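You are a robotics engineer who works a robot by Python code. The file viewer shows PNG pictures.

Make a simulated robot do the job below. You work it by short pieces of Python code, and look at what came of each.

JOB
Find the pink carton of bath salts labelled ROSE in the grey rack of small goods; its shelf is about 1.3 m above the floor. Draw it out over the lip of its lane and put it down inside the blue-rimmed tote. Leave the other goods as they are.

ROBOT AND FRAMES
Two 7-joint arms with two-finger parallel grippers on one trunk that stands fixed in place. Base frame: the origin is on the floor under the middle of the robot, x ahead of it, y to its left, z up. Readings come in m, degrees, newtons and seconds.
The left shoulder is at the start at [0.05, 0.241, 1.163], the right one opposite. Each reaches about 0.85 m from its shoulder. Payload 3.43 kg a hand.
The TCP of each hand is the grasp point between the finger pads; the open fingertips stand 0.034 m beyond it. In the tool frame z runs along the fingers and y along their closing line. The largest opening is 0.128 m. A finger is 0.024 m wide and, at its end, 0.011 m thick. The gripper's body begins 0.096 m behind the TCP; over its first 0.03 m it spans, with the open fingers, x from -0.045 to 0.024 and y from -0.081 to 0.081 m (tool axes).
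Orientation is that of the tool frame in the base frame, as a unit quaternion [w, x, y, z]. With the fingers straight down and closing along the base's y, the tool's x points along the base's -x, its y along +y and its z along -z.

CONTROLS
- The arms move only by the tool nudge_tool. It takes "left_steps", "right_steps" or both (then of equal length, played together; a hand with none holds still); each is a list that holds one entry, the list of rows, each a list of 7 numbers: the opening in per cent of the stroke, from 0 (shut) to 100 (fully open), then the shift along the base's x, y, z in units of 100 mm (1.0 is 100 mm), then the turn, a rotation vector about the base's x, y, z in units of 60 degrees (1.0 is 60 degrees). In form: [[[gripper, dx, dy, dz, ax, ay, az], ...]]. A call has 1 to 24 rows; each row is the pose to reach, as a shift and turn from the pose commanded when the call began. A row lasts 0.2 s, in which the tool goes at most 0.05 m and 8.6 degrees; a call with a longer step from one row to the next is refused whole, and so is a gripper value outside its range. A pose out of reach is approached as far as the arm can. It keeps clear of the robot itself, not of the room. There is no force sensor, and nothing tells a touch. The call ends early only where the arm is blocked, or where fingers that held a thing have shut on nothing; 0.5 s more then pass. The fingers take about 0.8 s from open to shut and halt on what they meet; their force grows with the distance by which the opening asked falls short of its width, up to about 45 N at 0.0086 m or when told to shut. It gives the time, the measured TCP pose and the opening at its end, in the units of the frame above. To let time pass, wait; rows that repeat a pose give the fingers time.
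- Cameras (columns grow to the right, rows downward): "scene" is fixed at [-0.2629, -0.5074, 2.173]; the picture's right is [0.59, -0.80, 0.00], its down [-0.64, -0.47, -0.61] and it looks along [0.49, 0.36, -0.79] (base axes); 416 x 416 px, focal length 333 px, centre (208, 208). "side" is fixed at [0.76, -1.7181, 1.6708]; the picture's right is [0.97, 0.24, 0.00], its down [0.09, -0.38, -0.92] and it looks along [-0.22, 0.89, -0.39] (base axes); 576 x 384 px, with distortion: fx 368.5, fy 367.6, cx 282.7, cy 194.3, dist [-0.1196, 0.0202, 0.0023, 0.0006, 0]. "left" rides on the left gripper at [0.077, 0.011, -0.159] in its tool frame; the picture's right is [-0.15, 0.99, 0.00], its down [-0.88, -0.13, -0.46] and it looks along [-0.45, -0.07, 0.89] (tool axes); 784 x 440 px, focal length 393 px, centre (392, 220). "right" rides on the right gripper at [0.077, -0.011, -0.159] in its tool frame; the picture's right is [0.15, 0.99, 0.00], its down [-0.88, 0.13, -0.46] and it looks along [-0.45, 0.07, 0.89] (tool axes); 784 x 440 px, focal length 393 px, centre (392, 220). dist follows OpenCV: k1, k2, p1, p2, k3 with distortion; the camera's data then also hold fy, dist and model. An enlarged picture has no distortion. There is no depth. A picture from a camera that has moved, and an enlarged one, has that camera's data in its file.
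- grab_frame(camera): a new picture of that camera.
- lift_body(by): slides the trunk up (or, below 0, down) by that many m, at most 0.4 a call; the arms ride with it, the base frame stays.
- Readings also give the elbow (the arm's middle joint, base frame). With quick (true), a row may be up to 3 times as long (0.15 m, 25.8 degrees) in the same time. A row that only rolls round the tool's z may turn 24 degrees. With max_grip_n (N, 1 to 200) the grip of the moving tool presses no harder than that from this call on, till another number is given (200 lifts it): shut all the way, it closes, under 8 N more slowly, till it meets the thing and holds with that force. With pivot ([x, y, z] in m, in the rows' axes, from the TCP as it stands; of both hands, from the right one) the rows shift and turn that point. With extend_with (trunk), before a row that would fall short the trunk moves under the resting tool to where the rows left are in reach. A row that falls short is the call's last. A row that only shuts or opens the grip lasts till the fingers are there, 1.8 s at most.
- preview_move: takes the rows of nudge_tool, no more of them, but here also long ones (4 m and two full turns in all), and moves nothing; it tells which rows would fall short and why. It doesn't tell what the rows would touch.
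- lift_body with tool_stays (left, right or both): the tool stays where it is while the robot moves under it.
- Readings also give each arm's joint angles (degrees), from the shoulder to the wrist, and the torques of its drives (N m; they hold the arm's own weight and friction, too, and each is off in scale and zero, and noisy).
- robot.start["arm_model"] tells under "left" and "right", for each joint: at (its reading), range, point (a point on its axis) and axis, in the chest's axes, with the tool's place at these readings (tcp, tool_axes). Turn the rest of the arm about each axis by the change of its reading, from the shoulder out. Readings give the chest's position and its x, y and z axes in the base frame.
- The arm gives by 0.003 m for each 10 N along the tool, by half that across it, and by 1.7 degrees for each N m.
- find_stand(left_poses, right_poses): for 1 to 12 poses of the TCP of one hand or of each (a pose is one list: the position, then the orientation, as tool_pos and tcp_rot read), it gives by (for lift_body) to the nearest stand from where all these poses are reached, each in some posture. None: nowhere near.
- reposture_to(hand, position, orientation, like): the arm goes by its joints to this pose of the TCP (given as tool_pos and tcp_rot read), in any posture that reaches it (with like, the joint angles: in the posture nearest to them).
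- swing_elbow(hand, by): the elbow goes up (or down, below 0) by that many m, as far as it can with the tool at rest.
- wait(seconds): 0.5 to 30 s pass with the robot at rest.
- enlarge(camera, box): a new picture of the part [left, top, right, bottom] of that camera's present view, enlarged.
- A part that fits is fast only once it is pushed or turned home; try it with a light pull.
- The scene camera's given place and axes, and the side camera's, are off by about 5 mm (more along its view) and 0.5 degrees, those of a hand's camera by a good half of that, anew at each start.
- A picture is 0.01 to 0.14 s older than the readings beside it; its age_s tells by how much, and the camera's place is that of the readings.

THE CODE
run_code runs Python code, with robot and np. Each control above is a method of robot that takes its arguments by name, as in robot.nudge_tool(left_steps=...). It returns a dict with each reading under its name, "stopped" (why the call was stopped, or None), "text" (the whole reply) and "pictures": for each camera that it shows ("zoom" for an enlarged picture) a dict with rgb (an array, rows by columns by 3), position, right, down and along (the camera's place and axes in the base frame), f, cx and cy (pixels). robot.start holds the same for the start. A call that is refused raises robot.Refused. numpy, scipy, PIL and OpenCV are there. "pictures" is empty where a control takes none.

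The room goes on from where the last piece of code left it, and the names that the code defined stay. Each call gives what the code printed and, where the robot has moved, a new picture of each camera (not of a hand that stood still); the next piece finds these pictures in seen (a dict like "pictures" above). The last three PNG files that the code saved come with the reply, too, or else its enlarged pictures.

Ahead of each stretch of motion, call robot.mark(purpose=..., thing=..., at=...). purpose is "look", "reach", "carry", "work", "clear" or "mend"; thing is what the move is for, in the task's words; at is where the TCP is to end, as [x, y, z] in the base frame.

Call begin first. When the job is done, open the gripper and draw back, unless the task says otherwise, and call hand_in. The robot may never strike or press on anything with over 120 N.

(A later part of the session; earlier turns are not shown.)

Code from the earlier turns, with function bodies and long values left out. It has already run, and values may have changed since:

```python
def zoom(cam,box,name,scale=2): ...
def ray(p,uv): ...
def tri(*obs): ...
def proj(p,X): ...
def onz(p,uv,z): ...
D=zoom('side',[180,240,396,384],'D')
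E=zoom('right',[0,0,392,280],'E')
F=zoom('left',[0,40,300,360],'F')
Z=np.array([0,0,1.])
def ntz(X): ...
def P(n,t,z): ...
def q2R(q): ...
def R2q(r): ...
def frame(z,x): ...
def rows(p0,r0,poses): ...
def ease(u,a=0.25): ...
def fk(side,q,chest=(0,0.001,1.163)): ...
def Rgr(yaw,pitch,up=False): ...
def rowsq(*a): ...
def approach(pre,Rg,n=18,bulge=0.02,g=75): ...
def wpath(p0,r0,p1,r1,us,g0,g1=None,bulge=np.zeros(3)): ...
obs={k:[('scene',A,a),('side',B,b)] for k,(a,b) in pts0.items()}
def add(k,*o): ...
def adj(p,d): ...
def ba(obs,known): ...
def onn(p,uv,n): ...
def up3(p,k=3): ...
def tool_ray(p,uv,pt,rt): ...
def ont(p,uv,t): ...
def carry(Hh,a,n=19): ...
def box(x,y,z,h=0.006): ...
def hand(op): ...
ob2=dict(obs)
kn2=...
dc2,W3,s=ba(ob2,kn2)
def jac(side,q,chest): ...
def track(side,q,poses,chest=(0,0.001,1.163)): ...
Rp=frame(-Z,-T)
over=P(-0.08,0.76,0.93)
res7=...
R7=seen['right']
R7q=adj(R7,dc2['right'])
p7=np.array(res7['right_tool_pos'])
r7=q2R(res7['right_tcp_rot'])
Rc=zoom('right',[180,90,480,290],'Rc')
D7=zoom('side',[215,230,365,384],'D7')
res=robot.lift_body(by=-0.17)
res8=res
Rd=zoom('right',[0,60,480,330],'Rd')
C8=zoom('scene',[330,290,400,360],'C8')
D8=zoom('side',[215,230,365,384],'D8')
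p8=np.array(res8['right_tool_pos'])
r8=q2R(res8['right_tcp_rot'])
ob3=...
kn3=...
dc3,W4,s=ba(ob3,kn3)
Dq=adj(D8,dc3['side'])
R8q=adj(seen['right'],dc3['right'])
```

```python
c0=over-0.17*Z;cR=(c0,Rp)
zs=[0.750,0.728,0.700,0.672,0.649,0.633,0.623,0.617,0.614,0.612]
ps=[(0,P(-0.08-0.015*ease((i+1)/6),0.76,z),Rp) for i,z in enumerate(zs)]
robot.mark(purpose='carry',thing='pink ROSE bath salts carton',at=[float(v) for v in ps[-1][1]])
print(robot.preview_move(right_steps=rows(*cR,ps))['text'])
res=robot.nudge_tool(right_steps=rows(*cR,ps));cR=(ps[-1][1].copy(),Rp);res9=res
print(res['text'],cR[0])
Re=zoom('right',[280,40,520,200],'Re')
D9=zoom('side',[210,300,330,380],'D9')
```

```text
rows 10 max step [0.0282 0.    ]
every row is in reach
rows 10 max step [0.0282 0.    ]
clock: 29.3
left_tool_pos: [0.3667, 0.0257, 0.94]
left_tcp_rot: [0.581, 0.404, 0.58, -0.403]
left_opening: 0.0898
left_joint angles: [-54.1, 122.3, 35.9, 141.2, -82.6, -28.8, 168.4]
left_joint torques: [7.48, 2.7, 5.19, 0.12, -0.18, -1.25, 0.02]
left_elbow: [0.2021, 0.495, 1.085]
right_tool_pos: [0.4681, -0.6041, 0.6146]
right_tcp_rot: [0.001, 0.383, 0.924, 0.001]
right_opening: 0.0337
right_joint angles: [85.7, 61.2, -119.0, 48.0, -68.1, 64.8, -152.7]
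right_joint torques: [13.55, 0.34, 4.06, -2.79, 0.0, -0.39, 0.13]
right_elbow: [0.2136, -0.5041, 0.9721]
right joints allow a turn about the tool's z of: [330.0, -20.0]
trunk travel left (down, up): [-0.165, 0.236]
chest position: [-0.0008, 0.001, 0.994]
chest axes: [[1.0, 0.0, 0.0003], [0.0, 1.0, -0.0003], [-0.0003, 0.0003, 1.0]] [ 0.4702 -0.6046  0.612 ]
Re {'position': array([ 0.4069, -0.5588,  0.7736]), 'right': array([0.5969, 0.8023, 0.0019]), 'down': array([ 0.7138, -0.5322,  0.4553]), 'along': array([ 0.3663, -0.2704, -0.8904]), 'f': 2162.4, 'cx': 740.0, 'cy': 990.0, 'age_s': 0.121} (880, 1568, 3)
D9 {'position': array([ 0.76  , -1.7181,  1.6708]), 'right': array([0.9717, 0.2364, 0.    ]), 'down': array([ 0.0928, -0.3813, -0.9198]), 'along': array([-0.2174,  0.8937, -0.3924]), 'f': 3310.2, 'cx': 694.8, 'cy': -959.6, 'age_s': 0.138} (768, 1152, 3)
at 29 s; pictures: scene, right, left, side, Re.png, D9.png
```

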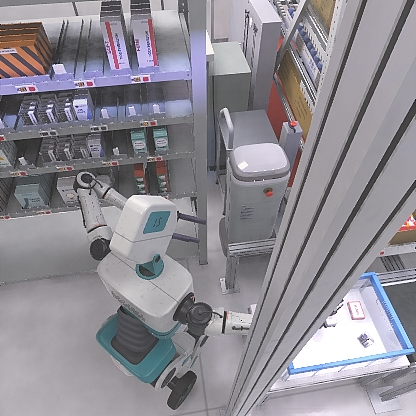

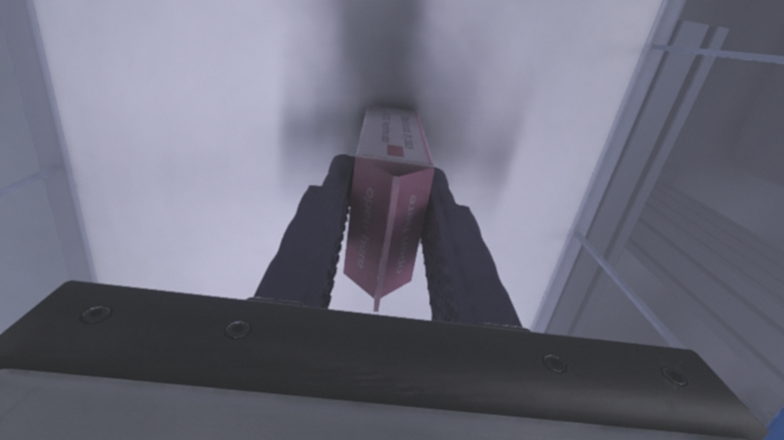

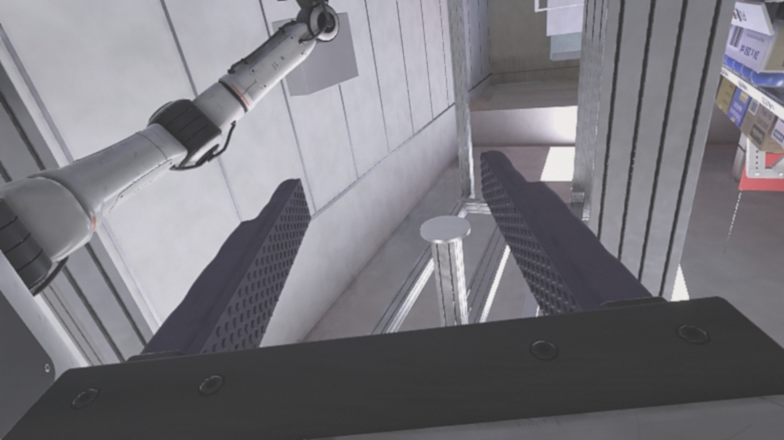

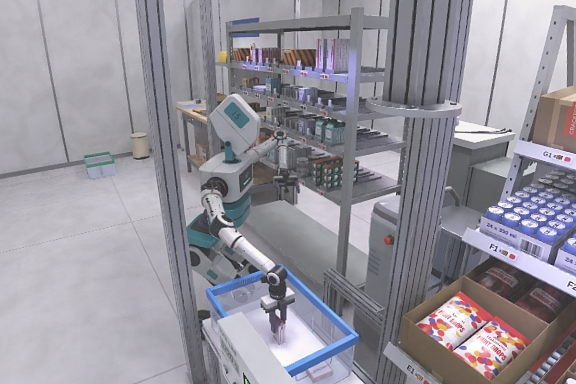

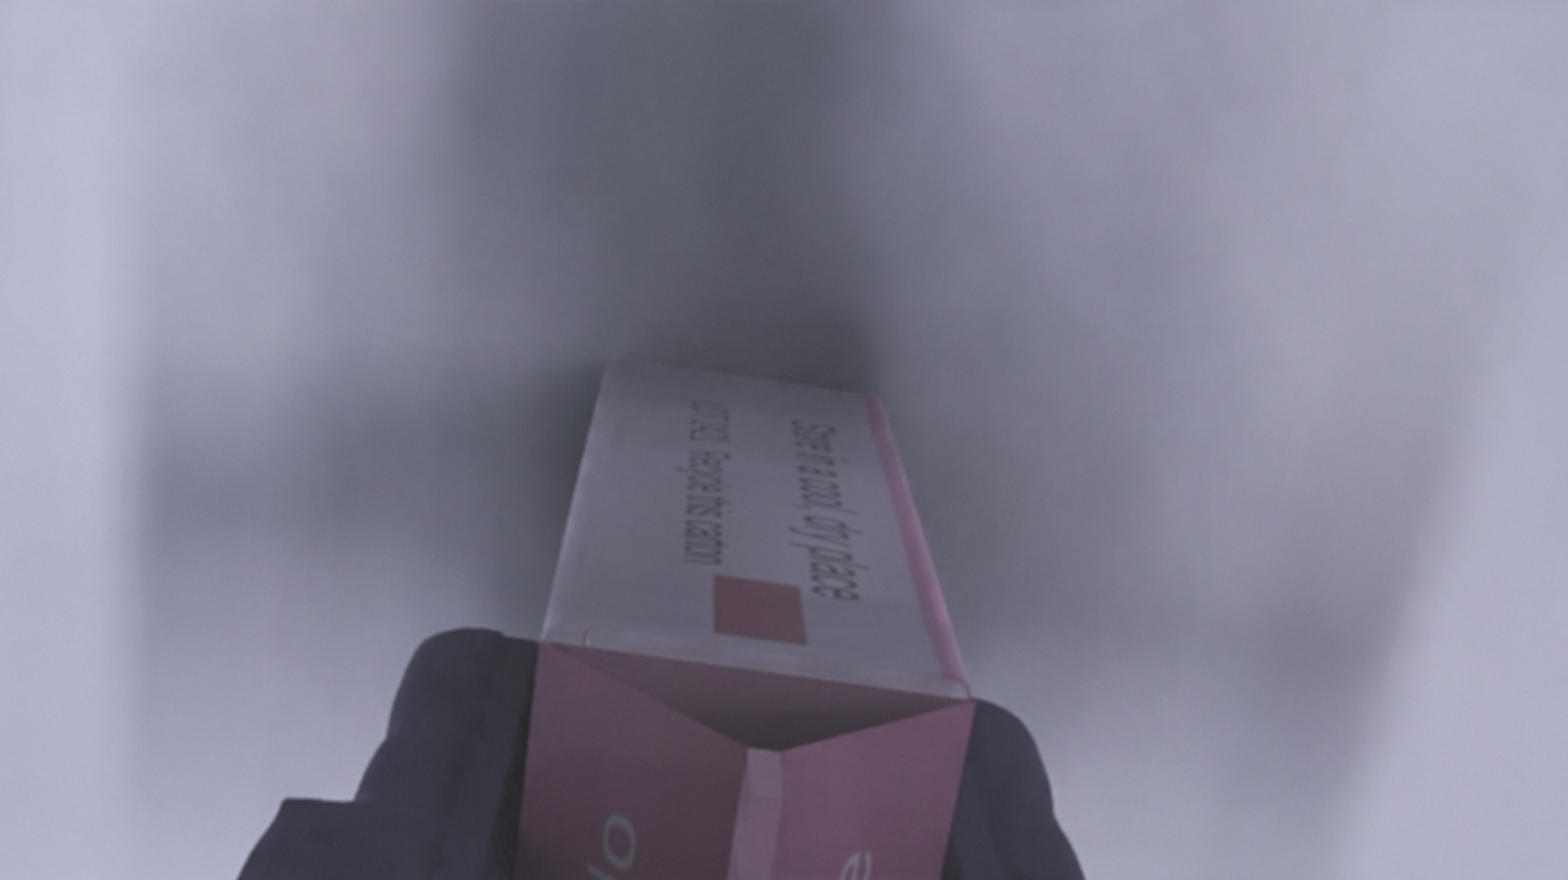

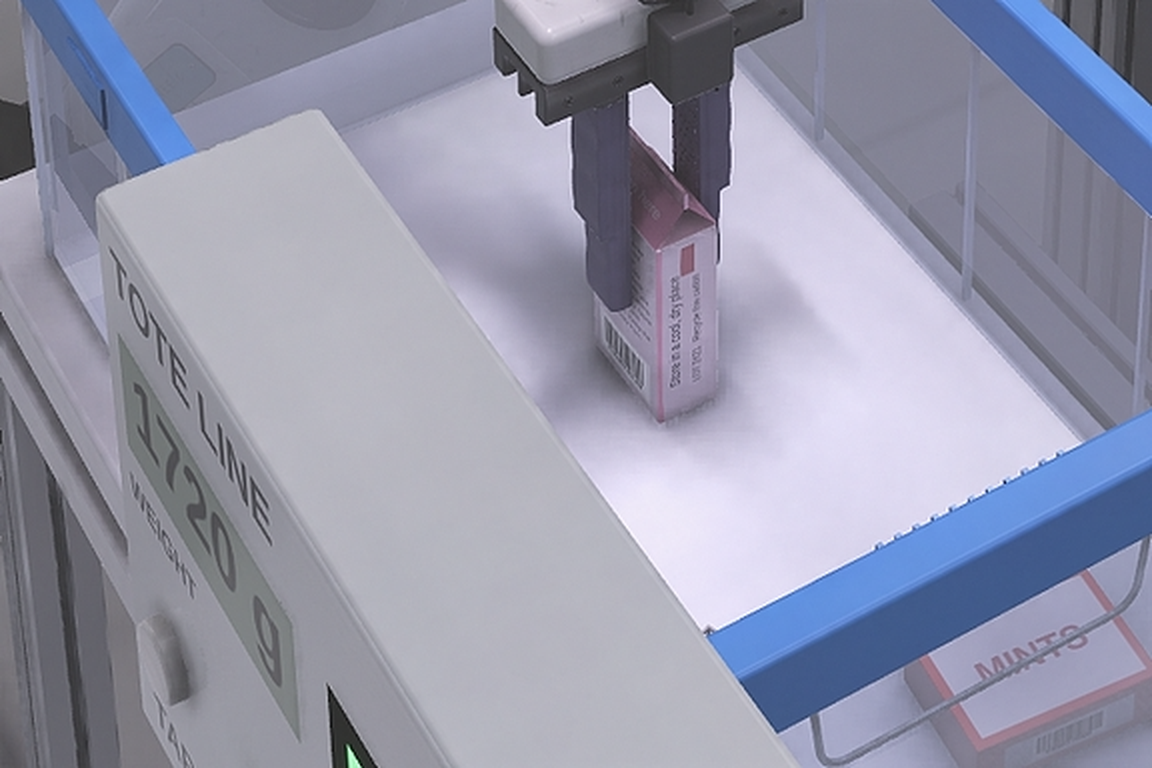

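```python
c0=cR[0];n=9
ps=[(60,c0,Rp)]+[(60,c0+0.22*Z*ease(i/n,0.3),Rp) for i in range(1,n+1)]
pv=robot.preview_move(right_steps=rows(*cR,ps))['text'];print(pv)
if 'every row' in pv:
    robot.mark(purpose='clear',thing='pink ROSE bath salts carton',at=[float(v) for v in ps[-1][1]])
    res=robot.nudge_tool(right_steps=rows(*cR,ps));cR=(ps[-1][1].copy(),Rp)
    print(res['text'])
D10=zoom('side',[200,270,370,384],'D10')
B10=zoom('side',[260,50,380,170],'B10')
A10=zoom('scene',[0,0,220,220],'A10')
```

```text
rows 10 max step [0.0349 0.    ]
every row is in reach
rows 10 max step [0.0349 0.    ]
clock: 32.7
left_tool_pos: [0.3665, 0.0255, 0.9402]
left_tcp_rot: [0.581, 0.404, 0.58, -0.403]
left_opening: 0.0898
left_joint angles: [-54.2, 122.3, 35.9, 141.2, -82.7, -28.9, 168.3]
left_joint torques: [8.14, 2.3, 5.1, 0.06, -0.17, -1.19, 0.04]
left_elbow: [0.2001, 0.4953, 1.0852]
right_tool_pos: [0.4704, -0.6036, 0.834]
right_tcp_rot: [0.001, 0.383, 0.924, 0.001]
right_opening: 0.0771
right_joint angles: [117.5, 65.6, -120.0, 55.1, -78.3, 92.5, -148.1]
right_joint torques: [12.6, -5.2, 6.05, -1.83, 0.09, -0.03, 0.11]
right_elbow: [0.1813, -0.513, 1.0506]
right joints allow a turn about the tool's z of: [320.0, -20.0]
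trunk travel left (down, up): [-0.165, 0.236]
chest position: [-0.0005, 0.0008, 0.9944]
chest axes: [[1.0, 0.0, -0.0001], [0.0, 1.0, 0.0], [0.0001, 0.0, 1.0]]
D10 {'position': array([ 0.76  , -1.7181,  1.6708]), 'right': array([0.9717, 0.2364, 0.    ]), 'down': array([ 0.0928, -0.3813, -0.9198]), 'along': array([-0.2174,  0.8937, -0.3924]), 'f': 2342.0, 'cx': 561.0, 'cy': -484.4, 'age_s': 0.116} (768, 1152, 3)
B10 {'position': array([ 0.76  , -1.7181,  1.6708]), 'right': array([0.9717, 0.2364, 0.    ]), 'down': array([ 0.0928, -0.3813, -0.9198]), 'along': array([-0.2174,  0.8937, -0.3924]), 'f': 2268.6, 'cx': 339.4, 'cy': 917.8, 'age_s': 0.116} (768, 1152, 3)
A10 {'position': array([-0.2629, -0.5074,  2.173 ]), 'right': array([ 0.5944, -0.8042,  0.    ]), 'down': array([-0.6358, -0.47  , -0.6123]), 'along': array([ 0.4924,  0.3639, -0.7906]), 'f': 1258.2, 'cx': 786.6, 'cy': 786.6, 'age_s': 0.136} (832, 832, 3)
at 33 s; pictures: scene, right, left, side, D10.png, B10.png, A10.png
```

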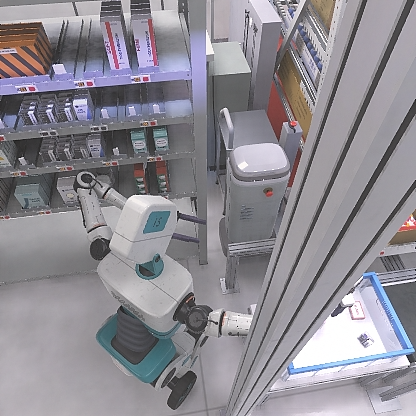

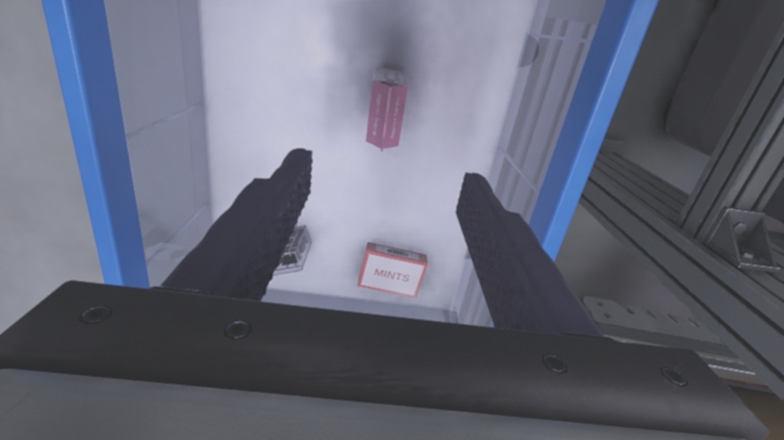

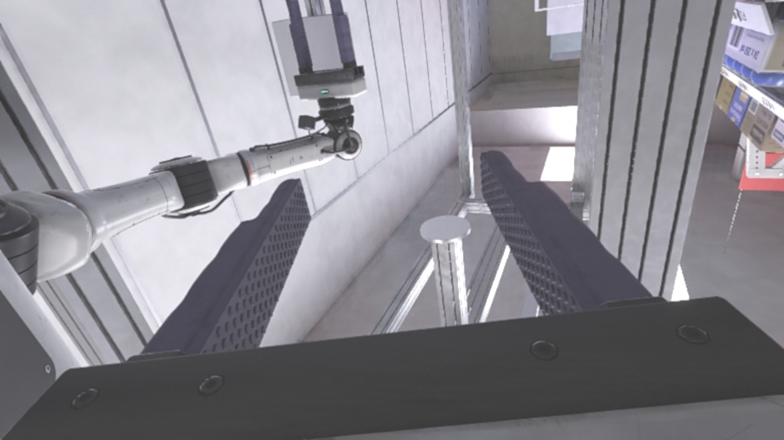

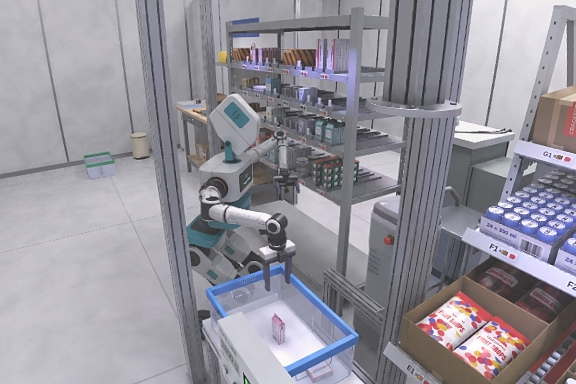

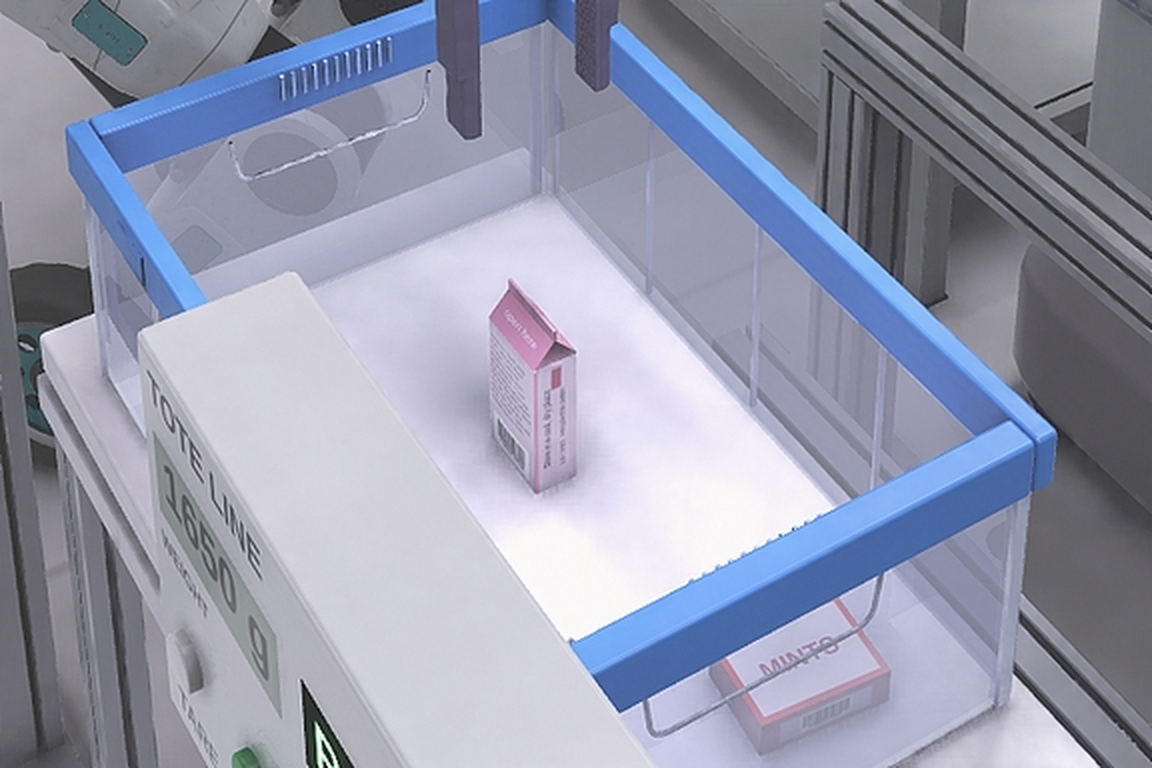

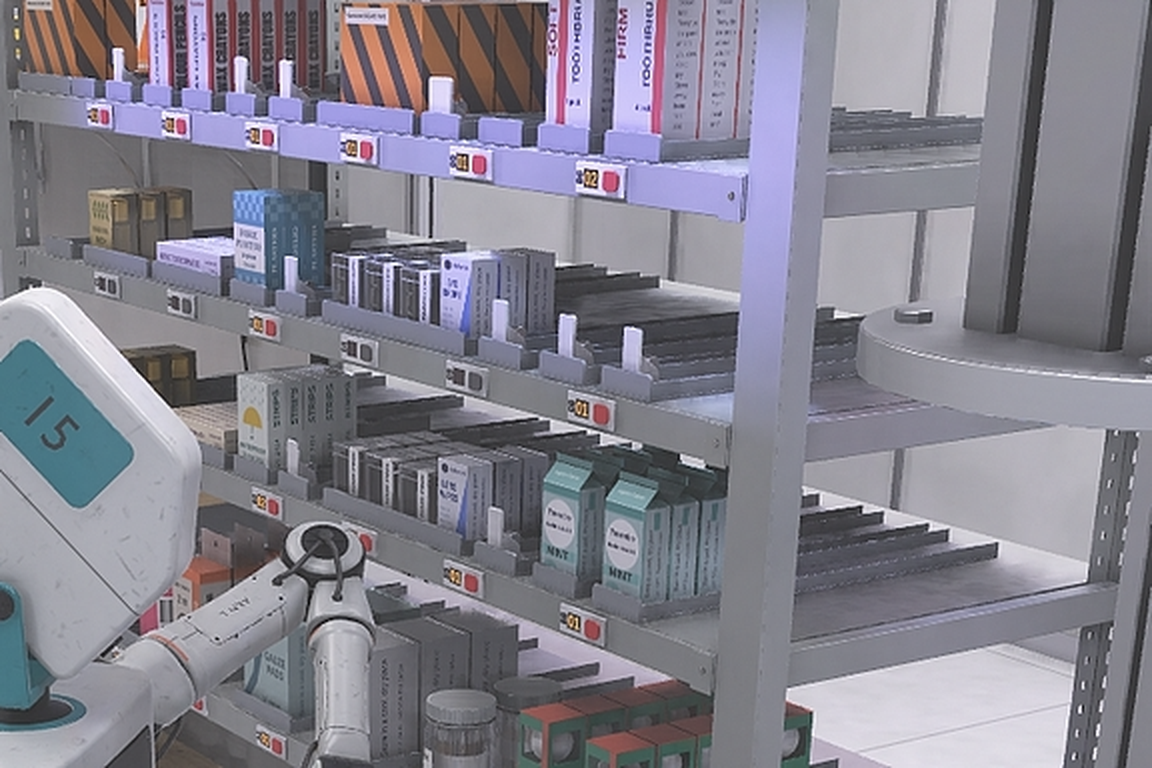

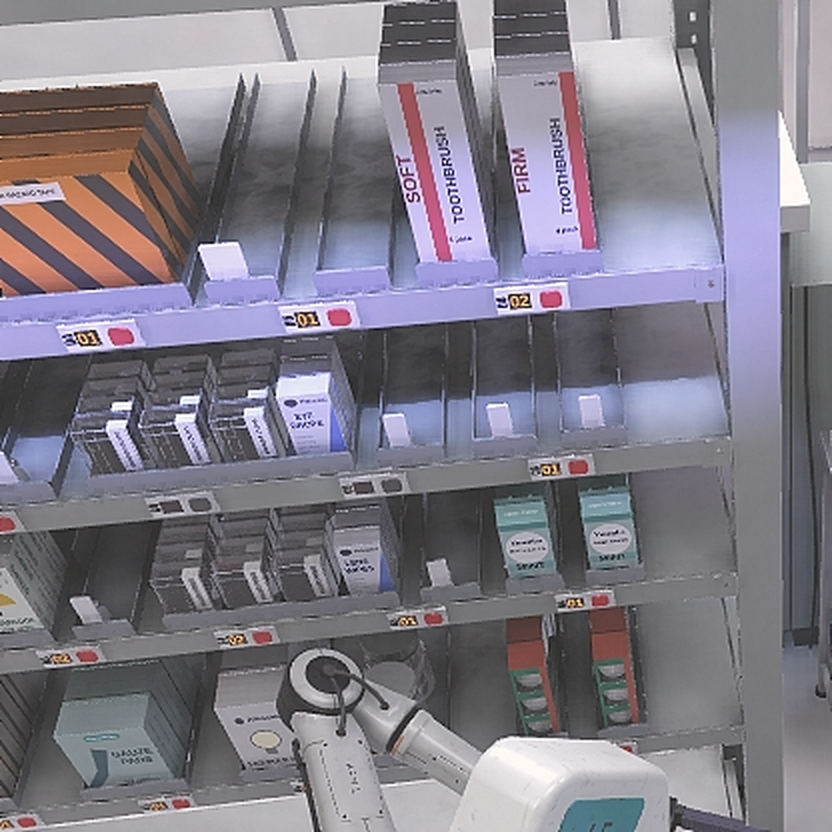

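Request:
hand_in()

```text
Handed in.
```

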